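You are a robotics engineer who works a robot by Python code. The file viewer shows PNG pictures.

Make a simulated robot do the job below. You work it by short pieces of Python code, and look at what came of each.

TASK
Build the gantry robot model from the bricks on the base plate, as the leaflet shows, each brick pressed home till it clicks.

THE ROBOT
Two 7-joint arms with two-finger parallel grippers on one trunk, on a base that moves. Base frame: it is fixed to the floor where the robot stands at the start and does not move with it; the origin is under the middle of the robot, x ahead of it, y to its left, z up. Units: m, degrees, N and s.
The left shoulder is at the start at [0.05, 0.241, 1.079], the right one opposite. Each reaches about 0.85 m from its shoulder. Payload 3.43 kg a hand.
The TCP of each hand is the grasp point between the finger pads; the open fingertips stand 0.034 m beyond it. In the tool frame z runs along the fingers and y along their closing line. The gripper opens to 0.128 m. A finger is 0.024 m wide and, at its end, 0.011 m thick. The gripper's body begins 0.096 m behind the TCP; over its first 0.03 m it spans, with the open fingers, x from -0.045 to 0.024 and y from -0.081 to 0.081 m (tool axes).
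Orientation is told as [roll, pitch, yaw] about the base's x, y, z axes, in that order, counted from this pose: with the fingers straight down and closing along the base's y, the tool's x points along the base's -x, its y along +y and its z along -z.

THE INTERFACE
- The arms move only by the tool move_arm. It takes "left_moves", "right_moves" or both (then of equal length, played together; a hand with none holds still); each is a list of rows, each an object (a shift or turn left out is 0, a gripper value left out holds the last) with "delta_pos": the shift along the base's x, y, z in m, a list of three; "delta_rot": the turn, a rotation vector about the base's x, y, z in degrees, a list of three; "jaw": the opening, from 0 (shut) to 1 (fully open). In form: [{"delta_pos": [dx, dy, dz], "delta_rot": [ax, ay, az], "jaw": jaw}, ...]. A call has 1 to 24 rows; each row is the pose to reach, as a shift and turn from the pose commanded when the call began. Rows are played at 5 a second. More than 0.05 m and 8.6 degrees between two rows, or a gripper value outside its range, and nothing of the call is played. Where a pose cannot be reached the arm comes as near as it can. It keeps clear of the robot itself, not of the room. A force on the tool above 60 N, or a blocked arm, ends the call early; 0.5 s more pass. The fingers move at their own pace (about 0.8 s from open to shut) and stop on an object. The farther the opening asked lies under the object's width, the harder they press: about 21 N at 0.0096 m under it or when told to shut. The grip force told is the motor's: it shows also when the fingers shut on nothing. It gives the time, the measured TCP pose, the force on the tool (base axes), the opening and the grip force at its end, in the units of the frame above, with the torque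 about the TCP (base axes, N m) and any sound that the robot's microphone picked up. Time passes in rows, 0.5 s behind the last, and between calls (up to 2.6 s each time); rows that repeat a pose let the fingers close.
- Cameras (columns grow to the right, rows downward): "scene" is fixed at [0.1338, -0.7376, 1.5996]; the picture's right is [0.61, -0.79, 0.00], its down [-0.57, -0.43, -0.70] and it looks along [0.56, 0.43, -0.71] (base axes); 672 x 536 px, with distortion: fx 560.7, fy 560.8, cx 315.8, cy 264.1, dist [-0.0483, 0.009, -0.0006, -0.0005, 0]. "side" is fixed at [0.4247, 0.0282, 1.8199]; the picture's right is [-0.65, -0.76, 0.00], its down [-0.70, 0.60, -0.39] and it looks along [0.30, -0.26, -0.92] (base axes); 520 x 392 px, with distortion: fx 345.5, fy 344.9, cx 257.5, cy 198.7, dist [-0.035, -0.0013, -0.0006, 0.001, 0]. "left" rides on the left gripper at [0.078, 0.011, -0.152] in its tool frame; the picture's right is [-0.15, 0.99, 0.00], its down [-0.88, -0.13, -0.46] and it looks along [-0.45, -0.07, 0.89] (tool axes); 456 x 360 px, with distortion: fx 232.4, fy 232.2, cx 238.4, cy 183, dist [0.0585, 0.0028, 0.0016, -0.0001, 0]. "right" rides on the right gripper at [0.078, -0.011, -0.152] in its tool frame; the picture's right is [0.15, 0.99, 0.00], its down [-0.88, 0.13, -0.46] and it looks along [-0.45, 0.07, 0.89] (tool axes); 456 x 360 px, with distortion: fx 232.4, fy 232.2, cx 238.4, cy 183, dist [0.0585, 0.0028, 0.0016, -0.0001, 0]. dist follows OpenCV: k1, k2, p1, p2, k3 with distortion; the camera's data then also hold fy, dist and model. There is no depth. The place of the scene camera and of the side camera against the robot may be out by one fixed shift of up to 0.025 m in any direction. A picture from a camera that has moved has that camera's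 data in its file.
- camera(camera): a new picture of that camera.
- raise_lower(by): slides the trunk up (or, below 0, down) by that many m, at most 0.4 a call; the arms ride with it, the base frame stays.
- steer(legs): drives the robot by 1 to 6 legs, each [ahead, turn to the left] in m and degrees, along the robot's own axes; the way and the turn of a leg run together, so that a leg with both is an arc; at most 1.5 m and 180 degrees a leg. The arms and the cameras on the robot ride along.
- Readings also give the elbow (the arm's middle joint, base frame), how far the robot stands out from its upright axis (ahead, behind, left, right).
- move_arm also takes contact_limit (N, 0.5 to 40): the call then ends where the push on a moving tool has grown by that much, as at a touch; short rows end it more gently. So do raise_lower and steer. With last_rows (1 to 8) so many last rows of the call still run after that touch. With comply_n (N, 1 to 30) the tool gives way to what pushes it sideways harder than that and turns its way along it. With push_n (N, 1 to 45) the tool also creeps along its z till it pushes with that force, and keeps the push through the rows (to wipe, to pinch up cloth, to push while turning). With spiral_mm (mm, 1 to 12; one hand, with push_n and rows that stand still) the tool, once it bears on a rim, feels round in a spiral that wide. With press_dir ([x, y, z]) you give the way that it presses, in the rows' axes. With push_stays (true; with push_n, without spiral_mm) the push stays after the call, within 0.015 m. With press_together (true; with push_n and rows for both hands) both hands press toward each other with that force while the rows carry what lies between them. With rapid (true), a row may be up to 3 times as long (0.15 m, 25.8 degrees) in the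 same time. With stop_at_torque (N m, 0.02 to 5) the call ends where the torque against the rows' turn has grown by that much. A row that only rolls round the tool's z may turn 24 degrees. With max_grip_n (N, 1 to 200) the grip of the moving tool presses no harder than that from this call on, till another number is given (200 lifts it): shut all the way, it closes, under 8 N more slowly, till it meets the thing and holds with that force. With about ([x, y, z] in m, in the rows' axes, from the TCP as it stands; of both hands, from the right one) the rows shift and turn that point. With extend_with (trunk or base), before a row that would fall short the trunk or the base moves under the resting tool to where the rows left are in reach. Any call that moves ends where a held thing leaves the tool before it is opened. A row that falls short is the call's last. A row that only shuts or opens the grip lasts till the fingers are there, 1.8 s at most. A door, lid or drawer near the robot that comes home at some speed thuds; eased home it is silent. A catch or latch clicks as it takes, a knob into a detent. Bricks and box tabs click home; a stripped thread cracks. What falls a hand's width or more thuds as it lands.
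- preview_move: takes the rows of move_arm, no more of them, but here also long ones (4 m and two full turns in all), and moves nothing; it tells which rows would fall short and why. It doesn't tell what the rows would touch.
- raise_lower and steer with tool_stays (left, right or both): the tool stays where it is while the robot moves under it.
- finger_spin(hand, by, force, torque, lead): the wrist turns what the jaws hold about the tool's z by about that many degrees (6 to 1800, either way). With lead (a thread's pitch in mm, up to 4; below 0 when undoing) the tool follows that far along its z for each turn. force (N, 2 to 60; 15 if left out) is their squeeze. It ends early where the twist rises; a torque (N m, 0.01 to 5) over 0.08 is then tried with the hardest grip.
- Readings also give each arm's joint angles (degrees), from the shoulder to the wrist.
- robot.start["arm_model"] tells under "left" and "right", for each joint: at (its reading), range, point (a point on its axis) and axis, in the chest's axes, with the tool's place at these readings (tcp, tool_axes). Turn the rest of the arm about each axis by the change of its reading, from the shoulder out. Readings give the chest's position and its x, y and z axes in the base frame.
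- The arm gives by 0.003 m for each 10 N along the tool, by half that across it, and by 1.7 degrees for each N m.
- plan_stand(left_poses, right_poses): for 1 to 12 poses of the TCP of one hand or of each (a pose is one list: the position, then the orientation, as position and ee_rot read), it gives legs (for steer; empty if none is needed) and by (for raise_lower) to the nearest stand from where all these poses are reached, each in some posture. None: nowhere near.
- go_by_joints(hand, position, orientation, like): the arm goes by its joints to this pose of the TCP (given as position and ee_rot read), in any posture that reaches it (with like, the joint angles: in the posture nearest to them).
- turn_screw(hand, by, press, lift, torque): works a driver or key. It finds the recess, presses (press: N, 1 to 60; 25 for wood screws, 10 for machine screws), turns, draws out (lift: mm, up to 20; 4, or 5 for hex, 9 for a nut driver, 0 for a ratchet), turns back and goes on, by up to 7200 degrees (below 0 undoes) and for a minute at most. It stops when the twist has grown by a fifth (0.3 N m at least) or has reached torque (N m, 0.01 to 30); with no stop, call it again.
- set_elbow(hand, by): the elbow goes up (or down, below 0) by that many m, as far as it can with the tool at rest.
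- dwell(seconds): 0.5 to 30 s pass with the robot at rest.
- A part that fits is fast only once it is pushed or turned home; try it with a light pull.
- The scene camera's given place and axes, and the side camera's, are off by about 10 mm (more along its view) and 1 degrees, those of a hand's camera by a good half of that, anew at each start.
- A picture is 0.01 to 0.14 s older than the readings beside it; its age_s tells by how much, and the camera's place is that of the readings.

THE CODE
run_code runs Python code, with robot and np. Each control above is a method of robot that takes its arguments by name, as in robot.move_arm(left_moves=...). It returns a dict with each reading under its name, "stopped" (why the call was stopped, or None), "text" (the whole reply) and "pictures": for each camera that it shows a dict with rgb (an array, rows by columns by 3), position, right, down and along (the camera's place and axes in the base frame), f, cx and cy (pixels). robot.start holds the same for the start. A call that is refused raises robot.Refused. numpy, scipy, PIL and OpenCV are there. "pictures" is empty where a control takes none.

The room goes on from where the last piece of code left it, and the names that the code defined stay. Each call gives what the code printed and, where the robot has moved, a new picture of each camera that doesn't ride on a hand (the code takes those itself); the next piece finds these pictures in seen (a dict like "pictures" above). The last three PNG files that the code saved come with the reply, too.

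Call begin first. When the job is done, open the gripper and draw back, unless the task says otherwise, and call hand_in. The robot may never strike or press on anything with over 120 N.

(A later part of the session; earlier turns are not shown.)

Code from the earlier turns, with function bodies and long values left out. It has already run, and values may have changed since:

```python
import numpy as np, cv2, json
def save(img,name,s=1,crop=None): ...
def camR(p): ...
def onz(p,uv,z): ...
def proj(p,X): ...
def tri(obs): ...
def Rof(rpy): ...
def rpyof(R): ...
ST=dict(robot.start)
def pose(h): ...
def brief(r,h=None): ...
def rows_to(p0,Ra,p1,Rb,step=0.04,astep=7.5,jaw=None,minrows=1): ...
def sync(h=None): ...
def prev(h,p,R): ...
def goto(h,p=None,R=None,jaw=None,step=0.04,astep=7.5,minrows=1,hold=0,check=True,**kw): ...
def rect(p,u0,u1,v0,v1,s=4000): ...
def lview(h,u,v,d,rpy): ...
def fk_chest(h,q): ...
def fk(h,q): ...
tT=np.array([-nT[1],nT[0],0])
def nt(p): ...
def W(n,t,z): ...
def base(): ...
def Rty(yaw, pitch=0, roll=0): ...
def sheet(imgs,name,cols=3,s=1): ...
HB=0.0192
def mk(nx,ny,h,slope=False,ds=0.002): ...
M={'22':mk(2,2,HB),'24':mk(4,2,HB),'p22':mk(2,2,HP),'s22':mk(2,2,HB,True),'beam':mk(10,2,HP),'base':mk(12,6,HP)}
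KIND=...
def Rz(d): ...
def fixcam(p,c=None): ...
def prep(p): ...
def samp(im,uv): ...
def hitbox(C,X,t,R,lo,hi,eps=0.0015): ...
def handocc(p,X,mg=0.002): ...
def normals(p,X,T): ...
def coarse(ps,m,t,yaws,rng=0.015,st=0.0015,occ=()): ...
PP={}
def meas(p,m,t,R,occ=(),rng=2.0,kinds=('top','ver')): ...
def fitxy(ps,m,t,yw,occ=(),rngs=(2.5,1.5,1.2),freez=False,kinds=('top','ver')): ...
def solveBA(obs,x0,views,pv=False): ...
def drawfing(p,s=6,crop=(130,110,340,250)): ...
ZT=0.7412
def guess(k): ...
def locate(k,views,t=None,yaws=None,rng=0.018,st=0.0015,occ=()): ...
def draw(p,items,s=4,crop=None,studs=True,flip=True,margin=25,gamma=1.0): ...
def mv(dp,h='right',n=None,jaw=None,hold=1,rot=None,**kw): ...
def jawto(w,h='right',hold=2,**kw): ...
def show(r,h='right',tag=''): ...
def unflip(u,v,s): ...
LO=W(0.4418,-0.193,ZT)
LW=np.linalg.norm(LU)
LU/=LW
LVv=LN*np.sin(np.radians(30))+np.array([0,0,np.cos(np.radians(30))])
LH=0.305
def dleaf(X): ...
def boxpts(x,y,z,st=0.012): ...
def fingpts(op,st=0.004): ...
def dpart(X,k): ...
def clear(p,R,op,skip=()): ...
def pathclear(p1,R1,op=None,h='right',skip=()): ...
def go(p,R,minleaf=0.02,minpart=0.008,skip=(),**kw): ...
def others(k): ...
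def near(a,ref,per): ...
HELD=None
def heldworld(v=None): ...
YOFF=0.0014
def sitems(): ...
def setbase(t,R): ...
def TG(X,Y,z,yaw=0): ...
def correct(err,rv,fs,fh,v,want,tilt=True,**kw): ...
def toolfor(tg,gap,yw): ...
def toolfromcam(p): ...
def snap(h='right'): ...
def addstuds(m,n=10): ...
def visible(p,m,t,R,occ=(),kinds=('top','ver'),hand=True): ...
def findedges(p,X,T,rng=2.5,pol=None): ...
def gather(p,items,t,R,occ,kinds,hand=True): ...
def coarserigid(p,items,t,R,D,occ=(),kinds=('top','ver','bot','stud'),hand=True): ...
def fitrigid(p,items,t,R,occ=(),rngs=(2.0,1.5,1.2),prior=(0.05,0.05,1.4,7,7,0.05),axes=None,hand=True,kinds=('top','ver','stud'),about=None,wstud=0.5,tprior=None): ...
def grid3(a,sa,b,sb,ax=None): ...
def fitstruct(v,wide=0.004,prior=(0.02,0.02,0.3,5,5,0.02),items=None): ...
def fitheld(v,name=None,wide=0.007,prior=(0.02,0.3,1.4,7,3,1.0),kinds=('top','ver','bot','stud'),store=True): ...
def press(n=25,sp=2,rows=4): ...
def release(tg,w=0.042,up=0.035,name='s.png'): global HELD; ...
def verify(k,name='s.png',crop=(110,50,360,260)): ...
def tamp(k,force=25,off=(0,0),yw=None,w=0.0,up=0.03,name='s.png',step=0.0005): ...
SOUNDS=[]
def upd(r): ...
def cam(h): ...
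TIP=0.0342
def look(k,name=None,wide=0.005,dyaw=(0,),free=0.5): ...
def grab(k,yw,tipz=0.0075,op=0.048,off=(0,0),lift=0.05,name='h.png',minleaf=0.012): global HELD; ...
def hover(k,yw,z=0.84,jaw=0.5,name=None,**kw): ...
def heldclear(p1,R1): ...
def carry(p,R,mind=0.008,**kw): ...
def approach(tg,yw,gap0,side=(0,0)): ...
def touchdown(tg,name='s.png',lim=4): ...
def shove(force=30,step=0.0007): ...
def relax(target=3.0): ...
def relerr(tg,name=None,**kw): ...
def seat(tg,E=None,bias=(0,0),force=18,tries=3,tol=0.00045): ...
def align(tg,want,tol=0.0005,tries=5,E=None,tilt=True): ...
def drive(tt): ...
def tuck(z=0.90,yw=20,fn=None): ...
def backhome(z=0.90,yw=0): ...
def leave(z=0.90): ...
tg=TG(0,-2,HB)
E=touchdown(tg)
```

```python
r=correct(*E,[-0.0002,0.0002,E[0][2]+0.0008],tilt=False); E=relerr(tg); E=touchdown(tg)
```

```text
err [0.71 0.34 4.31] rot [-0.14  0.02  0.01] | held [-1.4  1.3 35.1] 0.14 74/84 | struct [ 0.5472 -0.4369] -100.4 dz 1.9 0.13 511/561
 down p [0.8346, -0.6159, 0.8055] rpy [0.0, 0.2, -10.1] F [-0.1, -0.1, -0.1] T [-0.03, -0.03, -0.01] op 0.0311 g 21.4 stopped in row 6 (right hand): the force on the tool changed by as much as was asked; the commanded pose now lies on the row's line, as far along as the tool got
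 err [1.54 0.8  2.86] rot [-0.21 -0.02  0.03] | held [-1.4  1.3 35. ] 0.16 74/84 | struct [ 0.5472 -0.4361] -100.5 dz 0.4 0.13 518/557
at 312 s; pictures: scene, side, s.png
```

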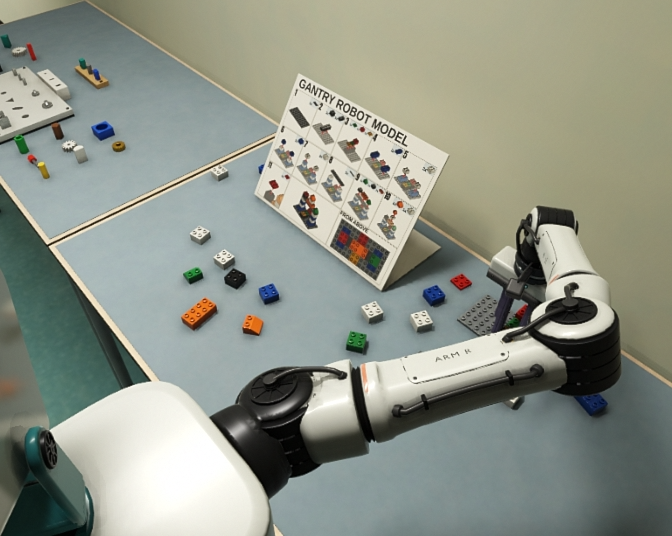

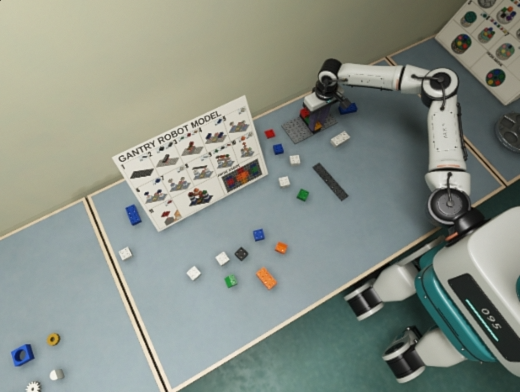

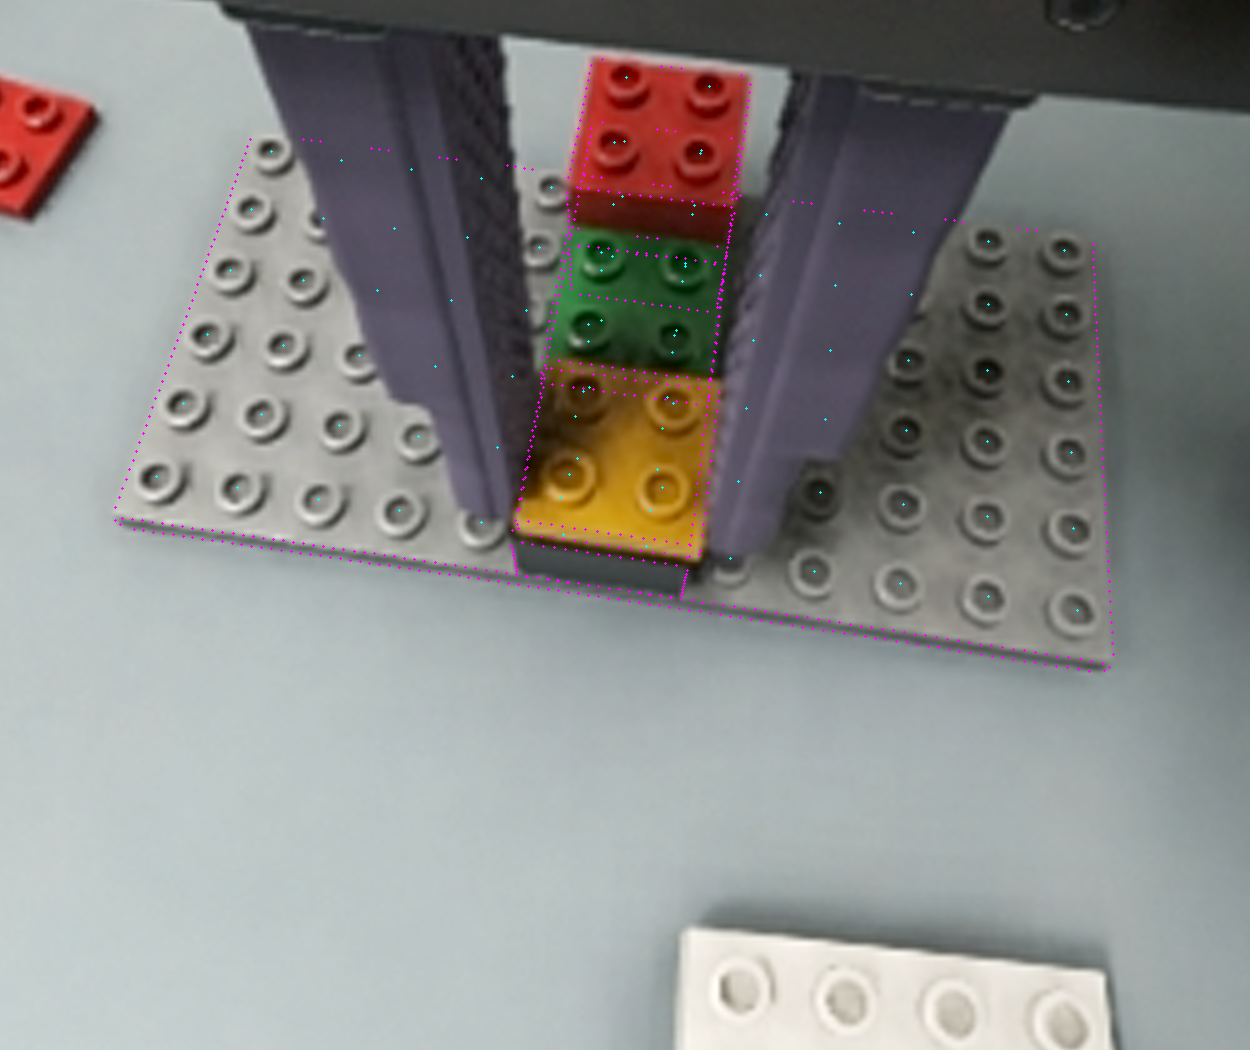

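```python
HELD['t'][2]=0.0336; E=relerr(tg,hw=0.003)
def slide(E,pre=0.0012,over=0.0004,n=10):
    e=E[0][:2]; d=-e*(1+over/np.linalg.norm(e)); dw=E[2]['R']@np.r_[d,0]; dw[2]=0
    rows=[dict(delta_pos=[0,0,-pre*i/2]) for i in(1,2)]+[dict(delta_pos=(dw*i/n+[0,0,-pre-0.0004*i/n]).tolist()) for i in range(1,n+1)]
    r=upd(robot.move_arm(right_moves=rows+[rows[-1]])); show(r,tag=' slide'); return r
slide(E); E=relerr(tg); E=touchdown(tg)
```

```text
err [1.6  0.19 4.29] rot [-0.23 -0.01  0.  ] | held [-0.8  1.2 33.6] 0.11 76/86 | struct [ 0.5472 -0.4361] -100.5 dz 0.4 0.12 513/557
 slide p [0.834, -0.6137, 0.8049] rpy [-0.1, 0.1, -10.2] F [0.1, -1.7, 2.4] T [-0.06, -0.02, -0.01] op 0.0311 g 20.6 
 err [-0.08 -0.02  3.26] rot [-0.07 -0.15  0.05] | held [-0.8  1.2 33.7] 0.13 75/86 | struct [ 0.5459 -0.4358] -100.6 dz 0.0 0.14 523/565
 down p [0.8341, -0.6136, 0.8048] rpy [-0.1, 0.2, -10.1] F [0.3, 0.0, 0.7] T [-0.07, 0.01, 0.01] op 0.0311 g 21.1 stopped in row 4 (right hand): the force on the tool changed by as much as was asked; the commanded pose now lies on the row's line, as far along as the tool got
 err [-0.13  0.01  3.08] rot [-0.18 -0.12  0.07] | held [-0.8  1.2 33.7] 0.13 76/86 | struct [ 0.5459 -0.4356] -100.5 dz 0.1 0.14 516/563
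at 316 s; pictures: scene, side, s.png
```

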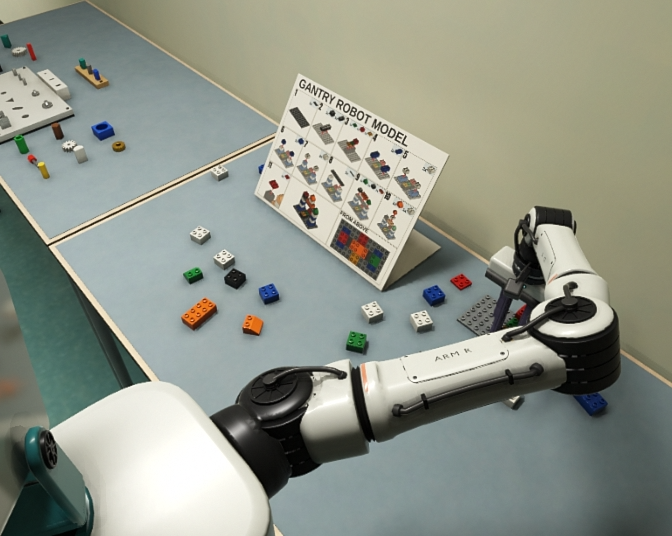

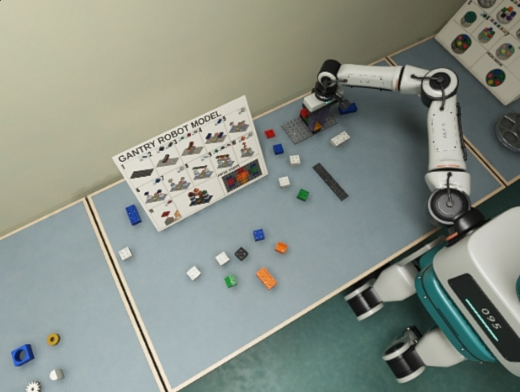

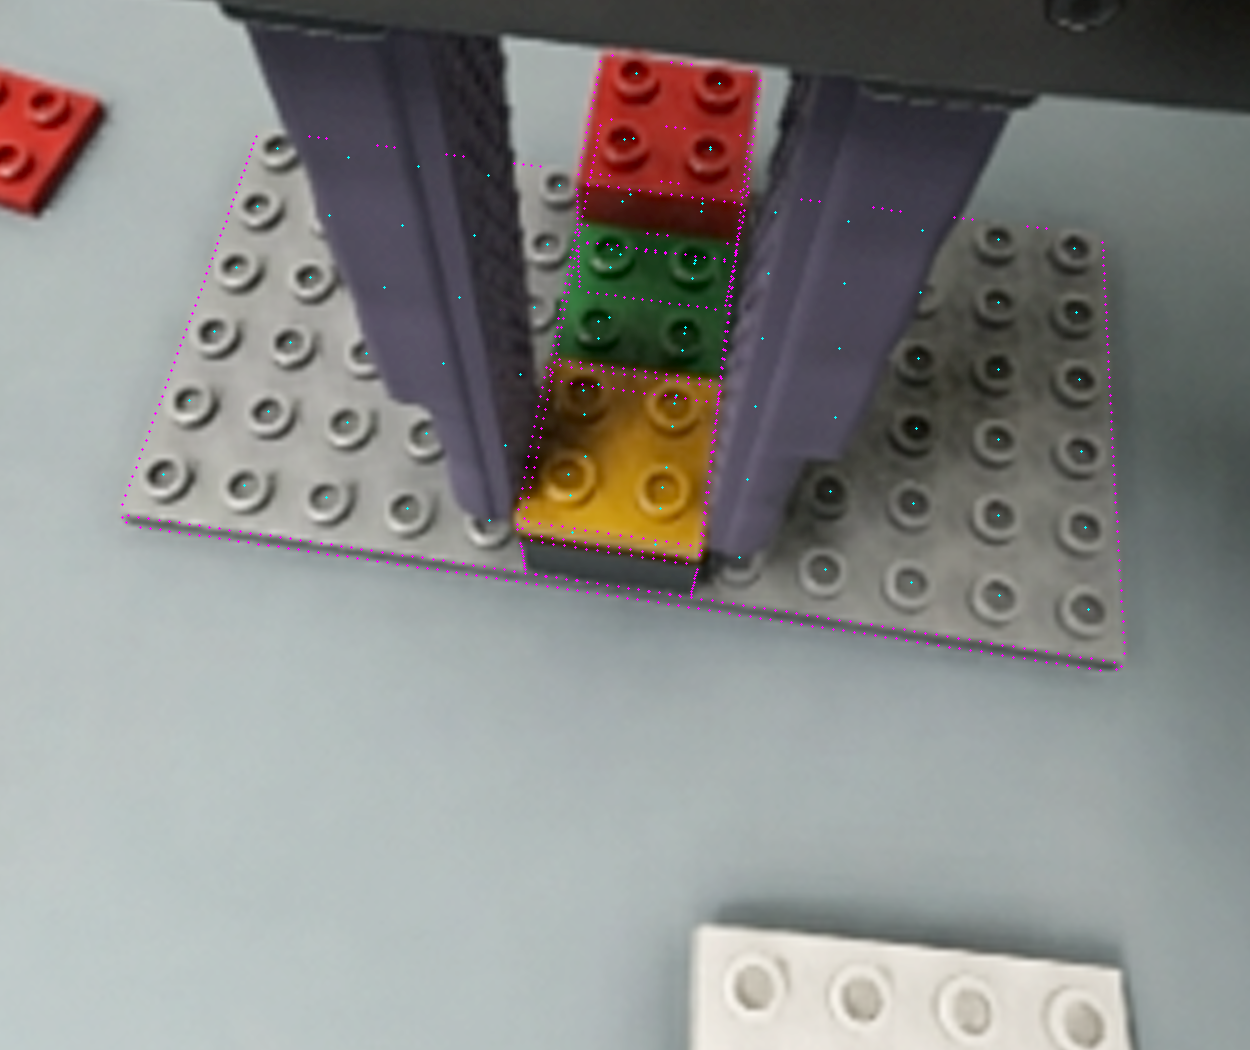

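```python
def seat(tg,E=None,bias=(0,0),force=18,gap=0.0068):
    E=align(tg,np.r_[bias,gap],E=E,tol=0.0006,tries=3); E=touchdown(tg)
    for i in range(4):
        if np.linalg.norm(E[0][:2])<0.00055 and E[0][2]<0.0040: break
        print(' not in yet'); slide(E); E=relerr(tg); E=touchdown(tg)
    else: print('NOT ENGAGED'); return None
    return home(tg,force)
def home(tg,force=18):
    n0=len(SOUNDS); r=shove(force); relax(); E=relerr(tg,'s.png',hw=0.004)
    return [s[1] for s in SOUNDS[n0:]]
s=home(tg); print(s)
if s==['heard: click']: v=release(tg,up=0.045)
```

```text
###  320.4 heard: click
 shove p [0.8348, -0.6137, 0.8007] rpy [0.0, 0.3, -10.3] F [-2.0, -0.2, 4.5] T [-0.09, -0.01, -0.02] op 0.0312 g 20.9 heard: click | stopped in row 19 (right hand): the force on the tool changed by as much as was asked; the commanded pose now lies on the row's line, as far along as the tool got
  relax [1.4, -0.4, 1.0] 0.8007
 err [-0.12  0.01 -0.18] rot [-0.11 -0.09  0.01] | held [-0.9  1.3 33.7] 0.14 72/85 | struct [ 0.5449 -0.4359] -100.5 dz 0.6 0.13 521/568
['heard: click']
 open p [0.8345, -0.6128, 0.7987] rpy [0.0, 0.2, -10.2] F [-0.1, 0.0, 0.2] T [0.01, 0.01, 0.01] op 0.042 g 0.1 
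 up p [0.8336, -0.6145, 0.8445] rpy [0.0, 0.2, -10.2] F [-0.5, -0.4, 0.6] T [0.02, 0.01, 0.01] op 0.042 g 0.1 
 struct [ 0.5468 -0.4365] yaw -100.34 dz 0.12 tilt 0.03 -0.08 res 0.15 inl 691/775 sig [0.18 0.11 0.43 0.15 0.18 0.1 ]
 seat yellowP dx dy dz [-0.02 -0.21  0.02] rot [-0.   -0.   -0.34] res 0.12 inl 89/104
at 324 s; pictures: scene, side, s.png
```

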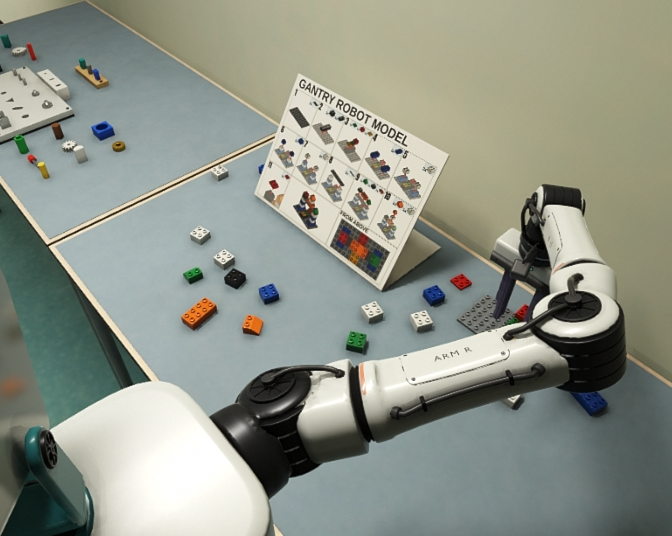

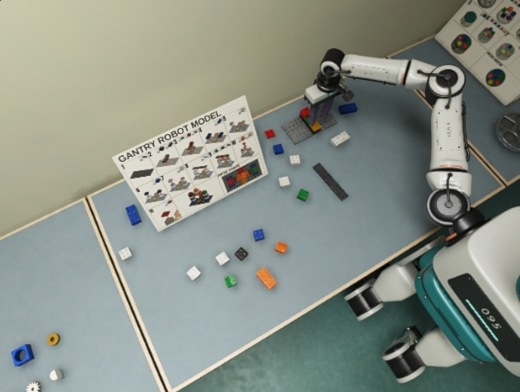

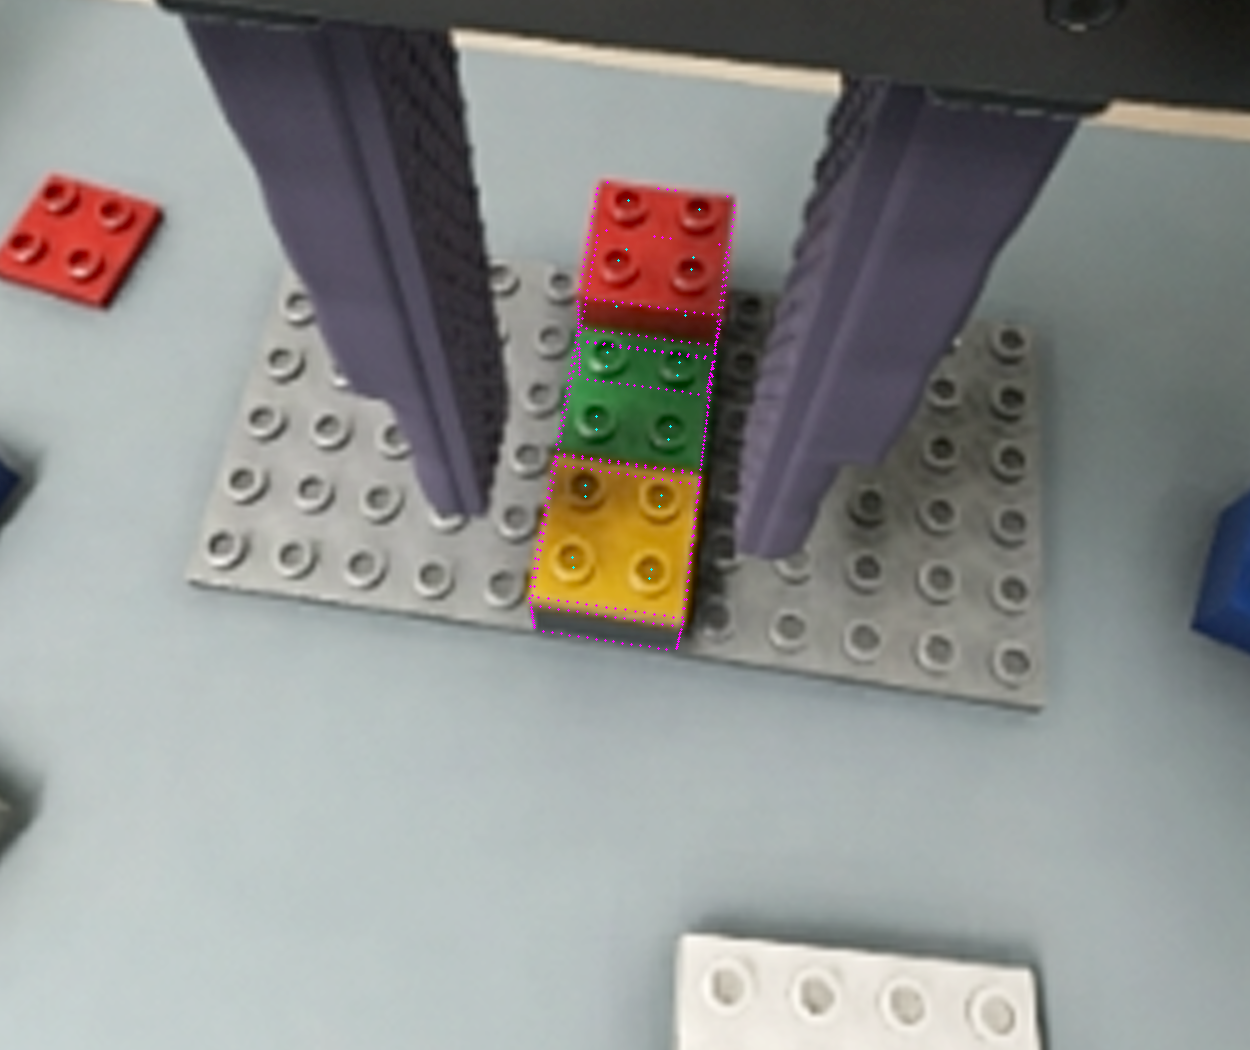

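```python
go(W(0.50,-0.48,0.88),-40,jaw=0.5); go(W(0.52,-0.56,0.87),-117)
hover('blue24R',-117); f=grab('blue24R',-117,tipz=0.009,lift=0.06); print(ST['right_joint angles'])
```

```text
q [60.9, 136.7, -104.4, 62.6, -53.5, 71.5, -67.5] elbow [ 0.242 -0.62 ] 1.1614
 look blue24R [ 0.5337 -0.6021] 62.41 dz -0.01 res 0.10 inl 185/190
 clearance {'leaf': np.float64(0.2884), 'part': ('base', np.float64(0.0467)), 'wall': np.float64(0.0632)}
 look blue24R [ 0.5351 -0.6037] 62.38 dz 0.09 res 0.12 inl 183/190
 look blue24R [ 0.5338 -0.601 ] 62.32 dz -0.08 res 0.13 inl 184/190
 touch p [0.8208, -0.7766, 0.776] rpy [0.0, 0.0, -117.7] F [0.3, 0.1, 0.6] T [0.0, 0.01, 0.02] op 0.0479 g 0.1 stopped in row 8 (right hand): the force on the tool changed by as much as was asked; the commanded pose now lies on the row's line, as far along as the tool got
 look blue24R [ 0.5345 -0.6024] 62.5 dz 0.61 res 0.17 inl 180/180
 grip p [0.8216, -0.778, 0.7849] rpy [0.0, 0.0, -117.7] F [0.0, -0.7, 0.2] T [0.0, -0.03, 0.0] op 0.0303 g 20.7 
 lift p [0.821, -0.7776, 0.8461] rpy [-0.1, 0.0, -117.7] F [0.3, 0.6, -0.1] T [0.0, 0.0, 0.02] op 0.0303 g 20.3 
 held mm [-0.26  1.33 43.52] rpy [   0.      0.11 -179.68] res 0.16 inl 139/156 sig [0.25 0.19 0.6  0.14 0.31 0.38]
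 held mm [-0.48  1.34 44.29] rpy [   0.      0.12 -179.7 ] res 0.13 inl 143/156 sig [0.36 0.18 1.06 0.14 0.31 0.38]
[60.8, 136.6, -103.4, 61.9, -53.8, 72.6, -66.7]
at 338 s; pictures: scene, side, h.png
```

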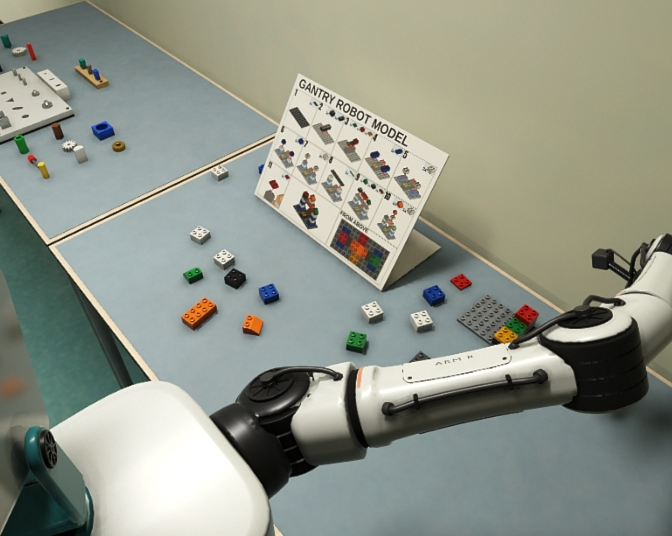

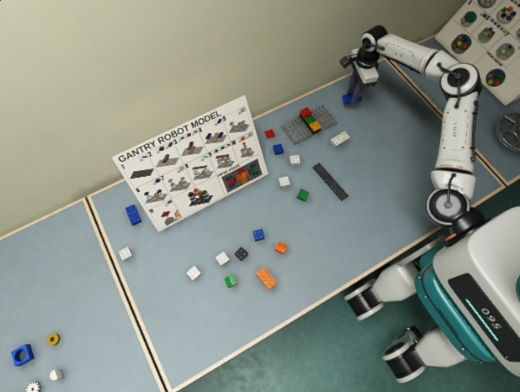

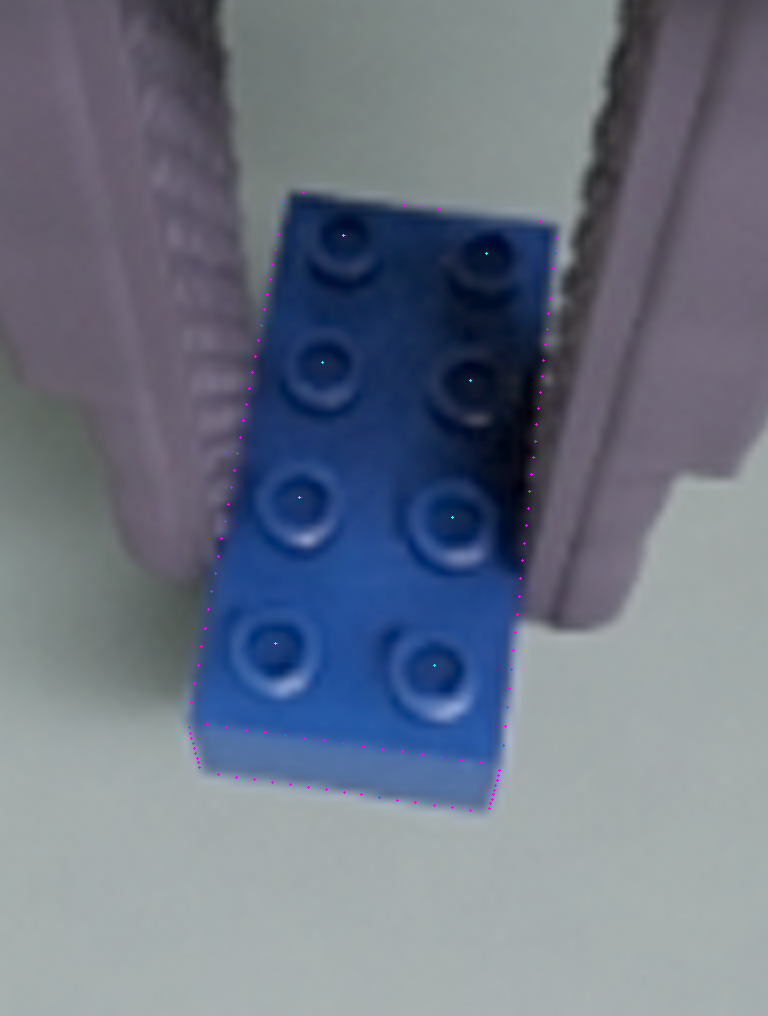

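```python
HELD['t'][2]=0.0428
carry(W(0.50,-0.54,0.87),-60); carry(W(0.50,-0.51,0.86),-11)
tg=TG(4,0,0,90)
E=approach(tg,-11,0.026); s=seat(tg,E,force=19); print(s)
```

```text
q [70.8, 128.1, -96.9, 64.6, -69.1, 75.6, -157.9]
 err [-0.54  1.28 23.73] rot [-0.02  0.25  0.38] | held [ 0.1  1.3 43. ] 0.16 142/155 | struct [ 0.5466 -0.4367] -100.4 dz 0.6 0.13 575/649
 err [-0.37  0.01 21.67] rot [-0.    0.24  0.35] | held [ 0.1  1.3 43. ] 0.16 141/155 | struct [ 0.5463 -0.4373] -100.5 dz -0.2 0.14 569/648
 err [-0.37  0.11 19.44] rot [-0.05  0.22  0.37] | held [ 0.   1.2 43.1] 0.17 140/155 | struct [ 0.5447 -0.4359] -100.4 dz 1.2 0.14 560/639
 err [-0.79  0.42  8.98] rot [-0.    0.28 -0.19] | held [ 0.   1.2 43. ] 0.19 142/155 | struct [ 0.5464 -0.4364] -100.5 dz 0.8 0.14 565/629
 err [-0.26  0.07  6.47] rot [-0.01  0.23 -0.38] | held [ 0.   1.2 43. ] 0.19 143/156 | struct [ 0.5467 -0.436 ] -100.2 dz 1.4 0.13 591/648
 down p [0.8538, -0.6831, 0.7962] rpy [0.3, 0.0, -10.7] F [0.1, -0.1, 0.7] T [-0.02, -0.03, 0.06] op 0.0303 g 20.9 stopped in row 8 (right hand): the force on the tool changed by as much as was asked; the commanded pose now lies on the row's line, as far along as the tool got
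 err [ 0.22 -0.11  3.8 ] rot [ 0.01  0.25 -0.06] | held [ 0.   1.2 43. ] 0.18 141/155 | struct [ 0.5452 -0.4372] -100.5 dz 0.6 0.13 594/661
 shove p [0.8549, -0.6832, 0.7942] rpy [0.4, 0.0, -10.8] F [-0.6, -0.5, 3.5] T [0.0, -0.18, 0.1] op 0.0303 g 21.4 stopped in row 15 (right hand): the force on the tool changed by as much as was asked; the commanded pose now lies on the row's line, as far along as the tool got
 err [ 0.26 -0.1   3.12] rot [ 0.07  0.36 -0.2 ] | held [ 0.   1.1 43.1] 0.17 145/156 | struct [ 0.547  -0.4359] -100.4 dz 1.3 0.14 601/673
[]
at 353 s; pictures: scene, side, s.png
```

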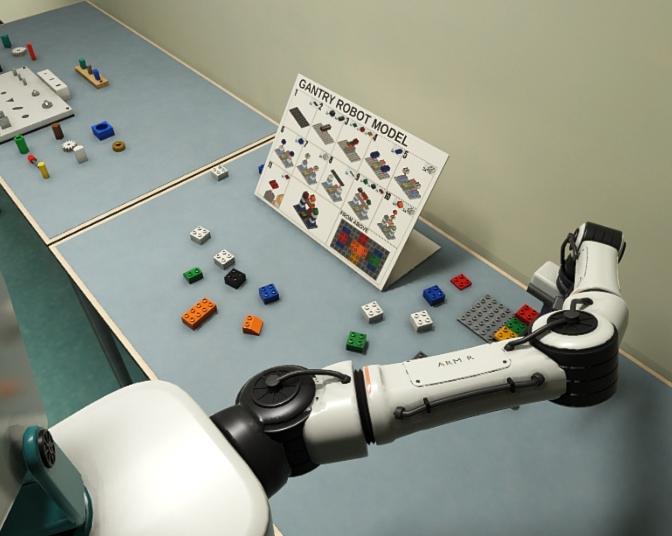

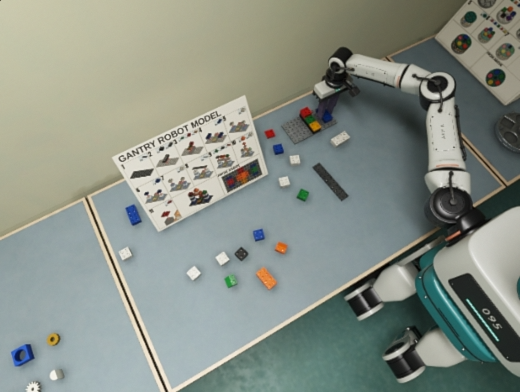

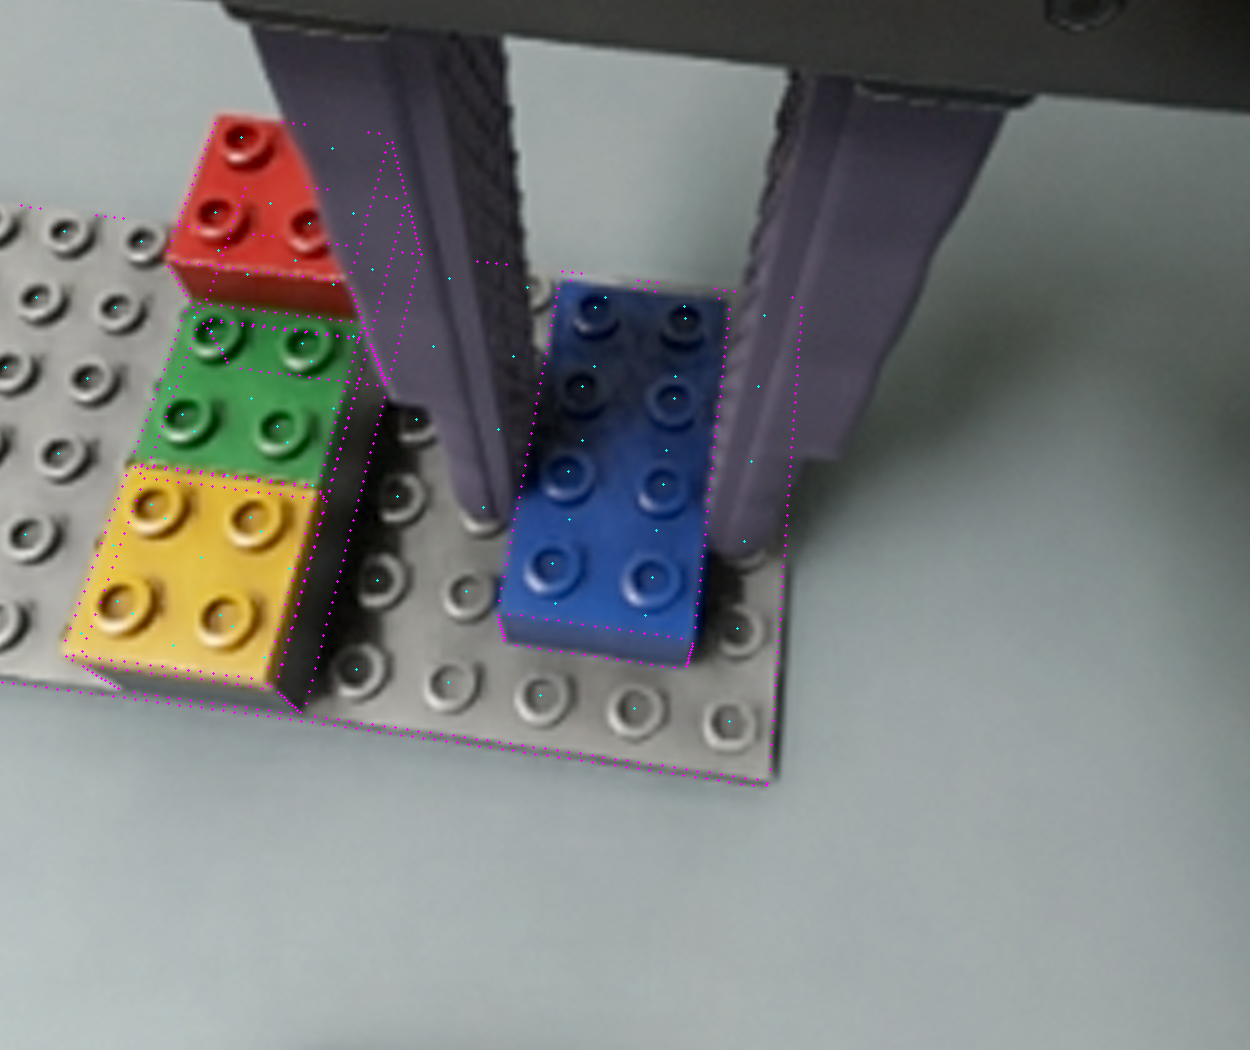

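```python
s=home(tg,28); print(s)
```

```text
###  358.3 heard: click
 shove p [0.8541, -0.6839, 0.7886] rpy [0.5, -0.4, -10.9] F [1.6, 1.3, 25.2] T [-0.01, 0.09, 0.09] op 0.0303 g 21.2 heard: click
  relax [-0.1, 2.1, 10.5] 0.7886
  relax [-0.8, -1.2, 5.5] 0.7886
  relax [0.7, -0.6, 3.9] 0.7886
 err [ 0.11  0.93 -3.23] rot [ 0.24  0.21 -0.1 ] | held [-0.8  1.3 42.4] 0.28 116/156 | struct [ 0.5469 -0.4367] -100.4 dz 1.0 0.13 613/680
['heard: click']
at 360 s; pictures: scene, side, s.png
```

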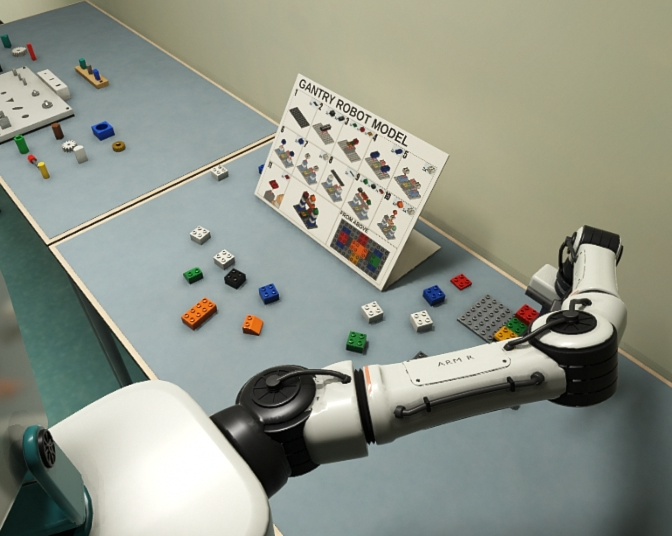

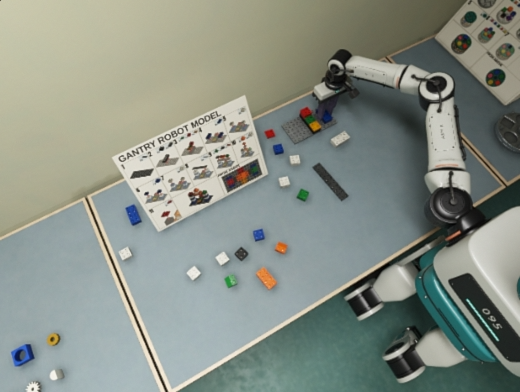

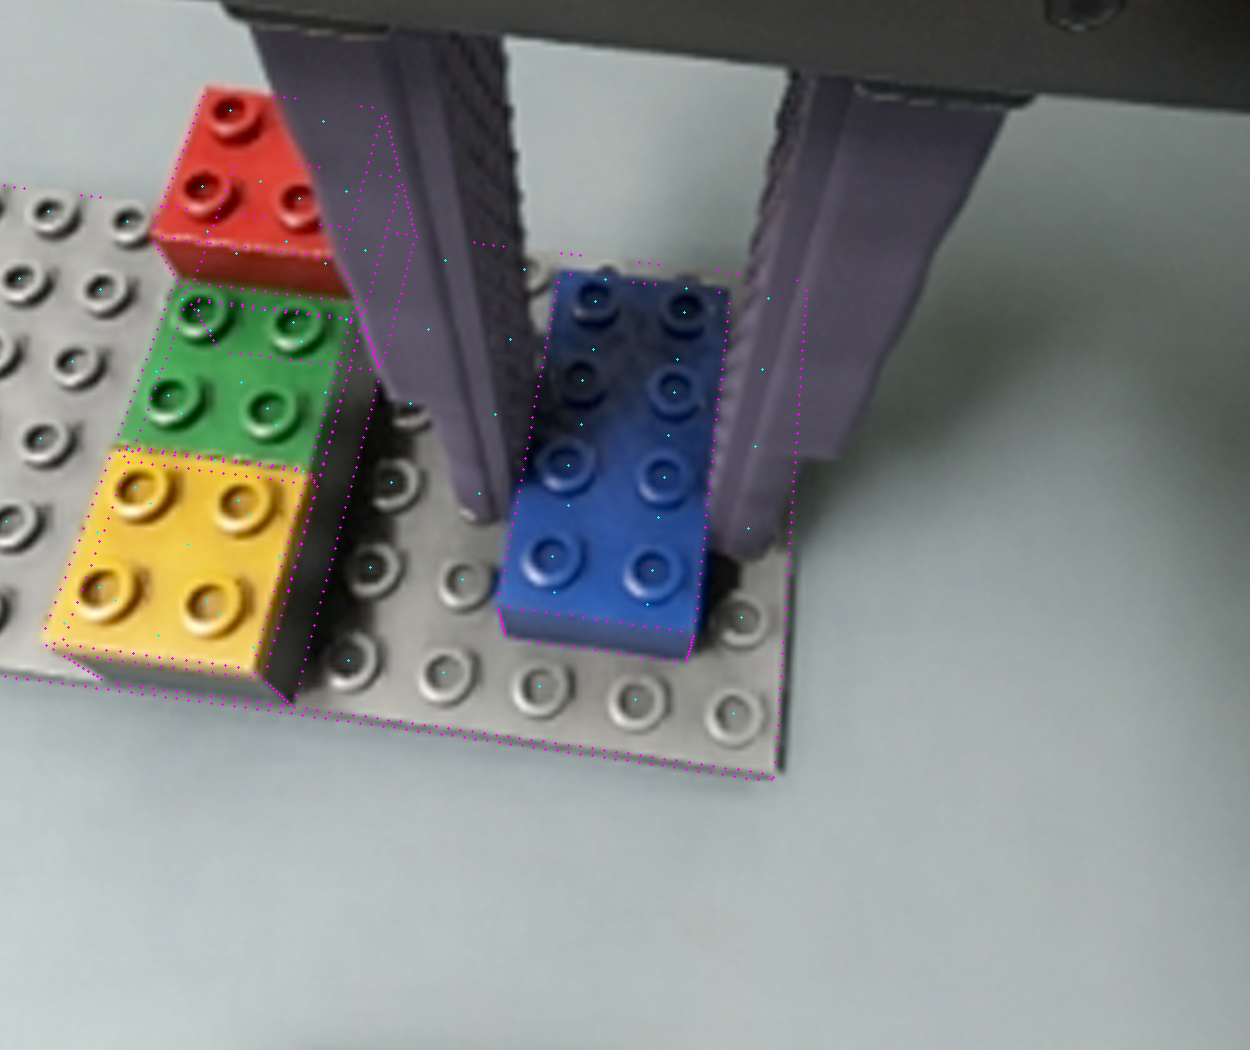

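```python
v=release(tg,w=0.040,up=0.055)
leave(); tuck(); drive(0.0)
go(W(0.35,0.30,0.89),-40,jaw=0.65); go(W(0.40,0.31,0.89),Rty(-104,-18))
t,y=PP['blue24L']; R=Rty(near(y,-104,90),-18)
for zt in(0.008,0.04,0.08): print(clear(np.r_[t[:2],ZT+zt]-R[:,2]*TIP,R,0.082,skip=['blue24L']))
r=go(np.r_[t[:2],ZT+0.075]-R[:,2]*TIP+tT*0.012,R); brief(r,'right')
f,v=look('blue24L'); im=draw(v,[(M['24'],f['t'],f['R'])],s=3,flip=False)
for b in np.arange(0,LH,0.005):
    u=proj(v,LO+LU*LW+LVv*b)[0]
    if abs(u).max()<600: cv2.circle(im,tuple(np.round((u+0.5)*3-0.5).astype(int).tolist()),2,(255,0,0),-1)
save(im[::-1,::-1].copy(),'a.png')
```

```text
open p [0.8544, -0.684, 0.7883] rpy [0.2, -0.1, -10.8] F [0.0, 0.0, 0.4] T [-0.02, 0.03, 0.01] op 0.0396 g 0.1 
 up p [0.8533, -0.6826, 0.8402] rpy [0.2, -0.1, -10.9] F [-0.1, 0.1, 0.1] T [-0.01, -0.04, 0.01] op 0.0396 g 0.0 
 struct [ 0.5466 -0.4356] yaw -100.50 dz 2.41 tilt 0.06 -0.17 res 0.15 inl 805/874 sig [0.16 0.11 0.33 0.14 0.17 0.1 ]
 seat blue24R dx dy dz [0.12 0.03 0.01] rot [ 0.01 -0.   -0.14] res 0.14 inl 184/190
 base [-0.227  0.014 89.8  ]
{'leaf': np.float64(0.0394), 'part': ('whiteA', np.float64(0.0495)), 'wall': np.float64(0.0697)}
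{'leaf': np.float64(0.0348), 'part': ('whiteA', np.float64(0.0605)), 'wall': np.float64(0.0697)}
{'leaf': np.float64(0.0327), 'part': ('whiteA', np.float64(0.081)), 'wall': np.float64(0.0697)}
t=377.5 stop=None 
 right: p=[0.9912, 0.1038, 0.8489] rpy=[0.0, -18.2, -103.9] F=[0.2, 0.2, 0.4] T=[-0.03, -0.01, -0.01] op=0.0836 g=0.0 q=[-59.0, 113.4, 16.8, 31.7, -58.1, 92.4, -43.8] el=[0.7463, 0.0309, 1.1137]
 look blue24L [0.529  0.2734] 166.0 dz -0.18 res 0.11 inl 168/170
at 378 s; pictures: scene, side, s.png, a.png
```

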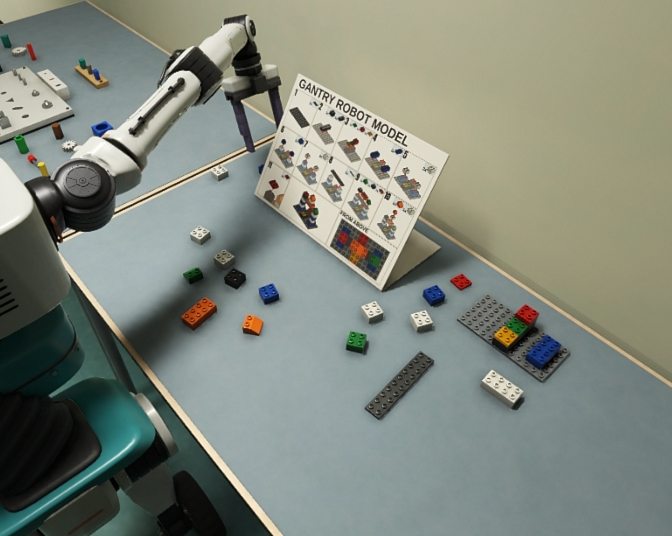

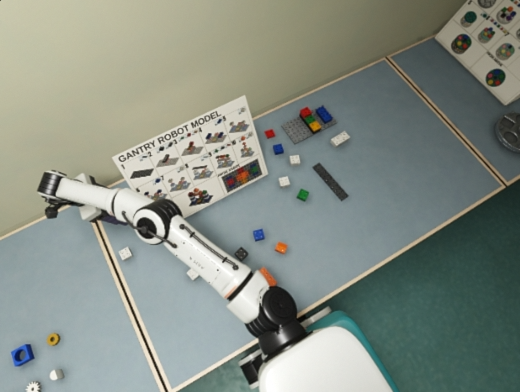

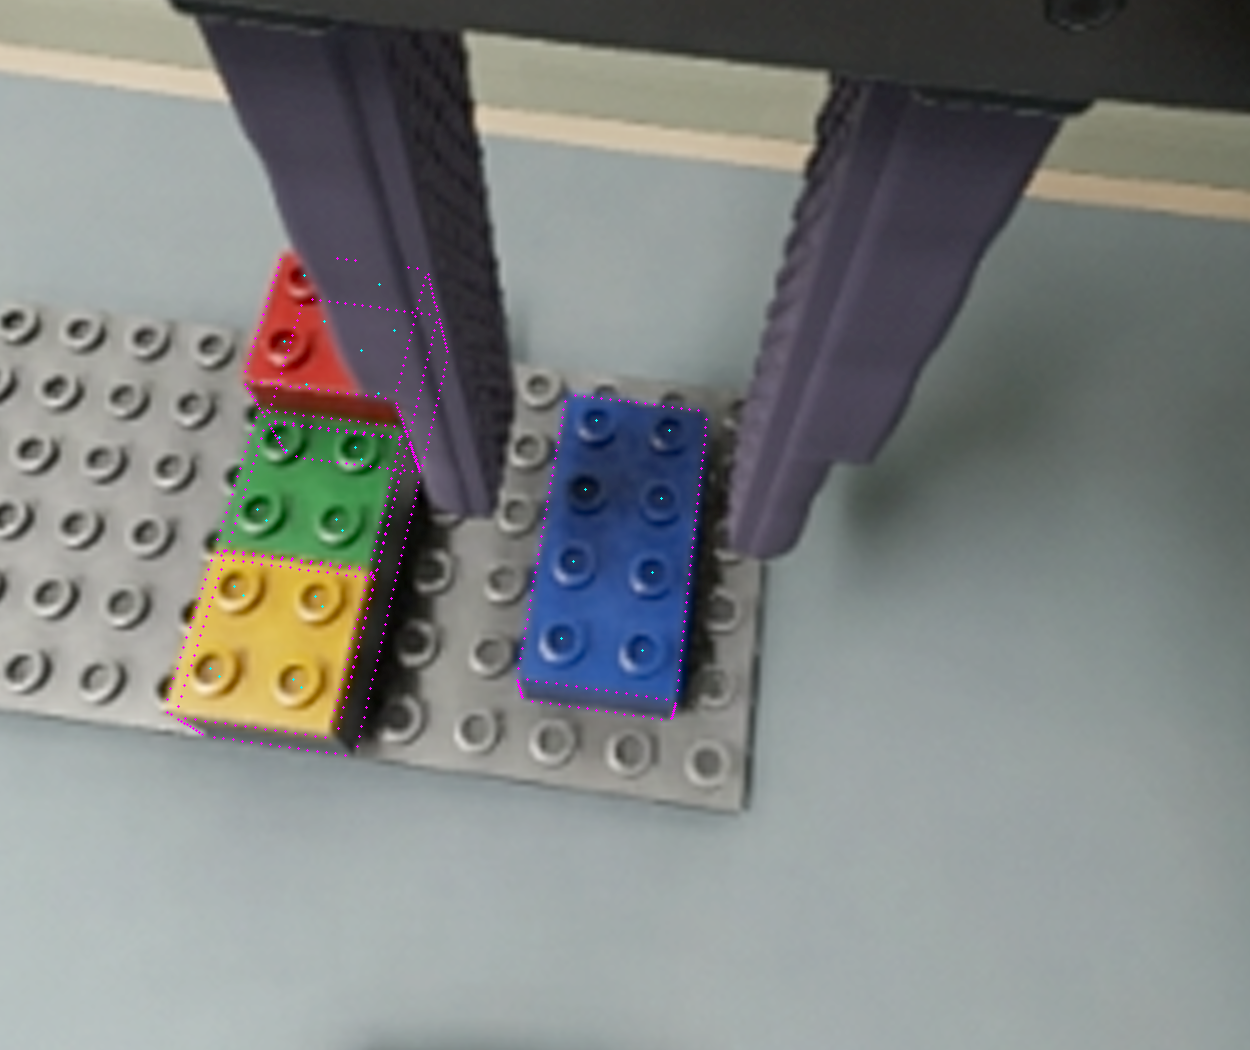

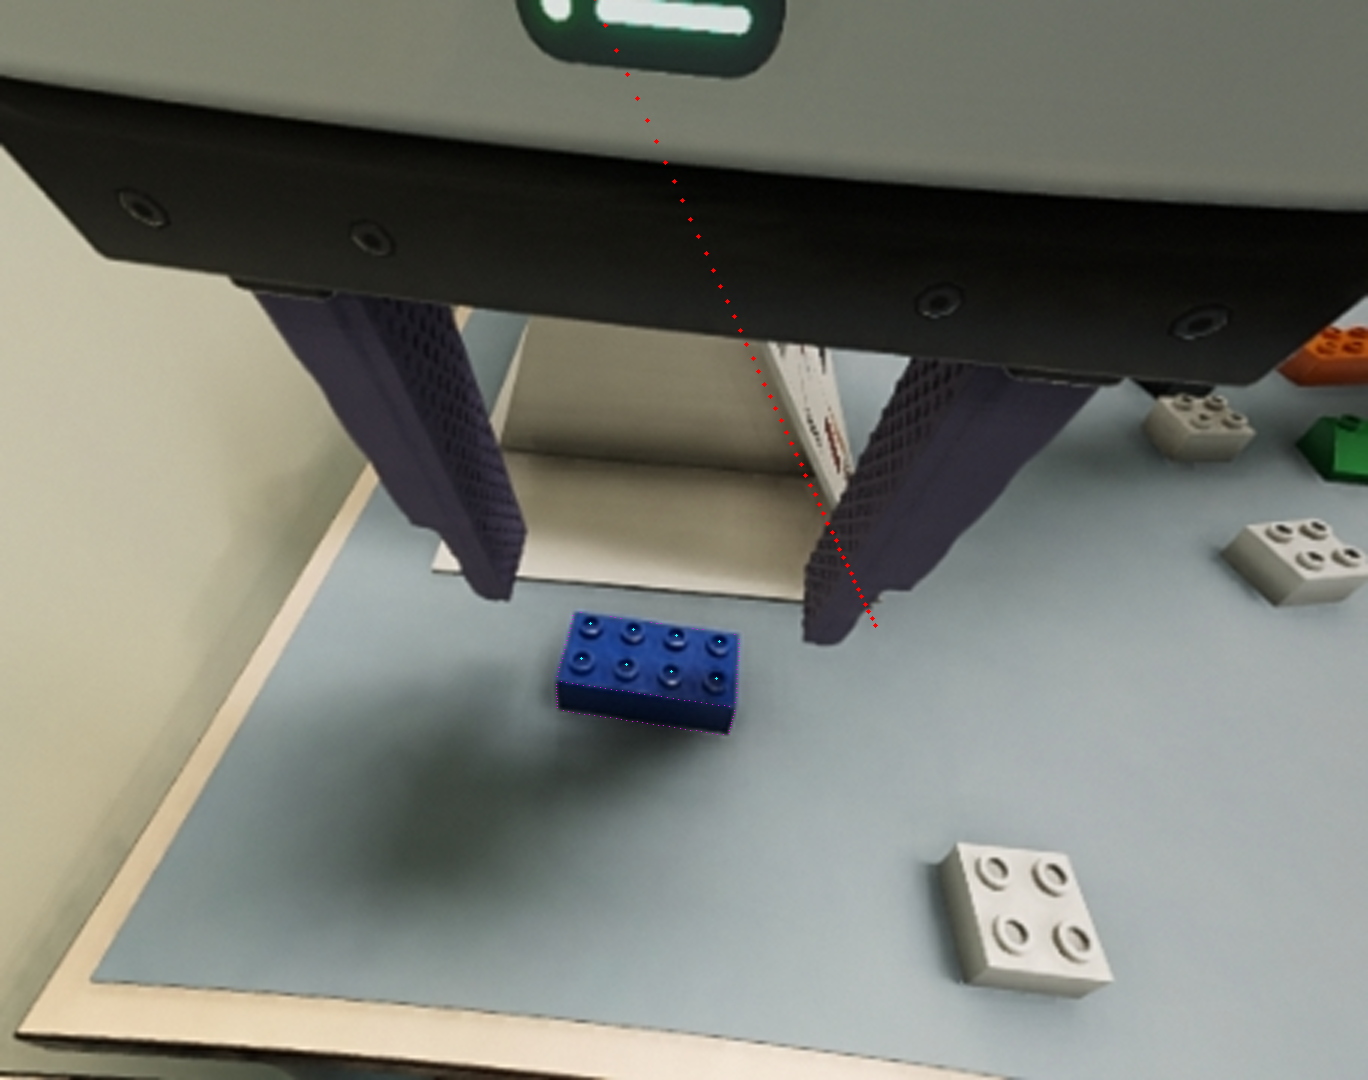

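```python
def relocate(k,yw,pitch,dest,op,tipz=0.0085,lift=0.015,roll=0,via=(),turn=0):
    def tgt(zt):
        t,y=PP[k]; R=Rty(near(y,yw,90),pitch,roll); return np.r_[t[:2],ZT+zt]-R[:,2]*TIP-R[:,1]*YOFF,R
    p,R=tgt(M[KIND[k]]['h']+0.016); r=go(p,R,skip=[k],jaw=op/0.128,step=0.02,minleaf=0.012)
    f,v=look(k); p,R=tgt(tipz); d=p-v['tool'][0]; d1=d.copy(); d1[2]=-0.003
    mv(d1,n=2); r=goto('right',pose('right')[0]+d-d1,R,step=0.004,hold=2,contact_limit=3.5); show(r)
    if r['stopped']: raise RuntimeError('touched')
    r=jawto(0.0); show(r,tag=' grip')
    t,y=PP[k]; p0,R=pose('right'); r=mv([0,0,lift],n=3)
    save(snap()['rgb'][::-1,::-1].copy(),'h.png',2)
    Rn=Rz(turn)@R
    for q in list(via)+[dest]:
        r=go(np.r_[q[:2],ZT]+Rz(turn)@(p0-t)+[0,0,lift],Rn if q is dest else R,skip=[k],step=0.02,minleaf=0.012)
    r=mv([0,0,-lift+0.004],n=3,contact_limit=3)
    r=mv([0,0,-0.012],n=12,hold=0,contact_limit=2.5); show(r,tag=' down')
    r=jawto(op); PP[k]=(np.r_[dest[:2],ZT],y+turn)
    r=mv([0,0,0.06],n=5,hold=2); show(r)
    return look(k,'s.png',wide=0.007,dyaw=(-3,0,3))
relocate('blue24L',-104,-18,W(0.33,0.275,0),0.082); print(ST['right_joint angles'])
```

```text
look blue24L [0.5288 0.2736] 166.0 dz -0.22 res 0.10 inl 157/169
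 p [0.9889, 0.0935, 0.7827] rpy [0.0, -18.1, -104.1] F [-0.2, 0.1, 0.9] T [-0.04, -0.02, -0.01] op 0.0815 g 0.0 
 grip p [0.9889, 0.093, 0.7827] rpy [0.0, -18.2, -104.1] F [-1.3, 0.1, 0.0] T [0.0, 0.01, 0.01] op 0.0629 g 21.0 
 down p [0.7945, 0.1337, 0.782] rpy [0.0, -18.5, -103.9] F [1.1, 0.1, 1.0] T [0.0, 0.02, -0.01] op 0.0629 g 21.0 stopped in row 7 (right hand): the force on the tool changed by as much as was asked; the commanded pose now lies on the row's line, as far along as the tool got
 p [0.7937, 0.1317, 0.8414] rpy [-0.2, -18.4, -104.0] F [0.3, -0.3, 0.4] T [0.01, -0.01, -0.03] op 0.0823 g 0.0 
 look blue24L [0.3297 0.2752] 165.55 dz -0.23 res 0.10 inl 166/170
[-16.1, 132.1, -26.6, 97.4, -46.5, 67.9, -10.7]
at 393 s; pictures: scene, side, h.png, s.png
```

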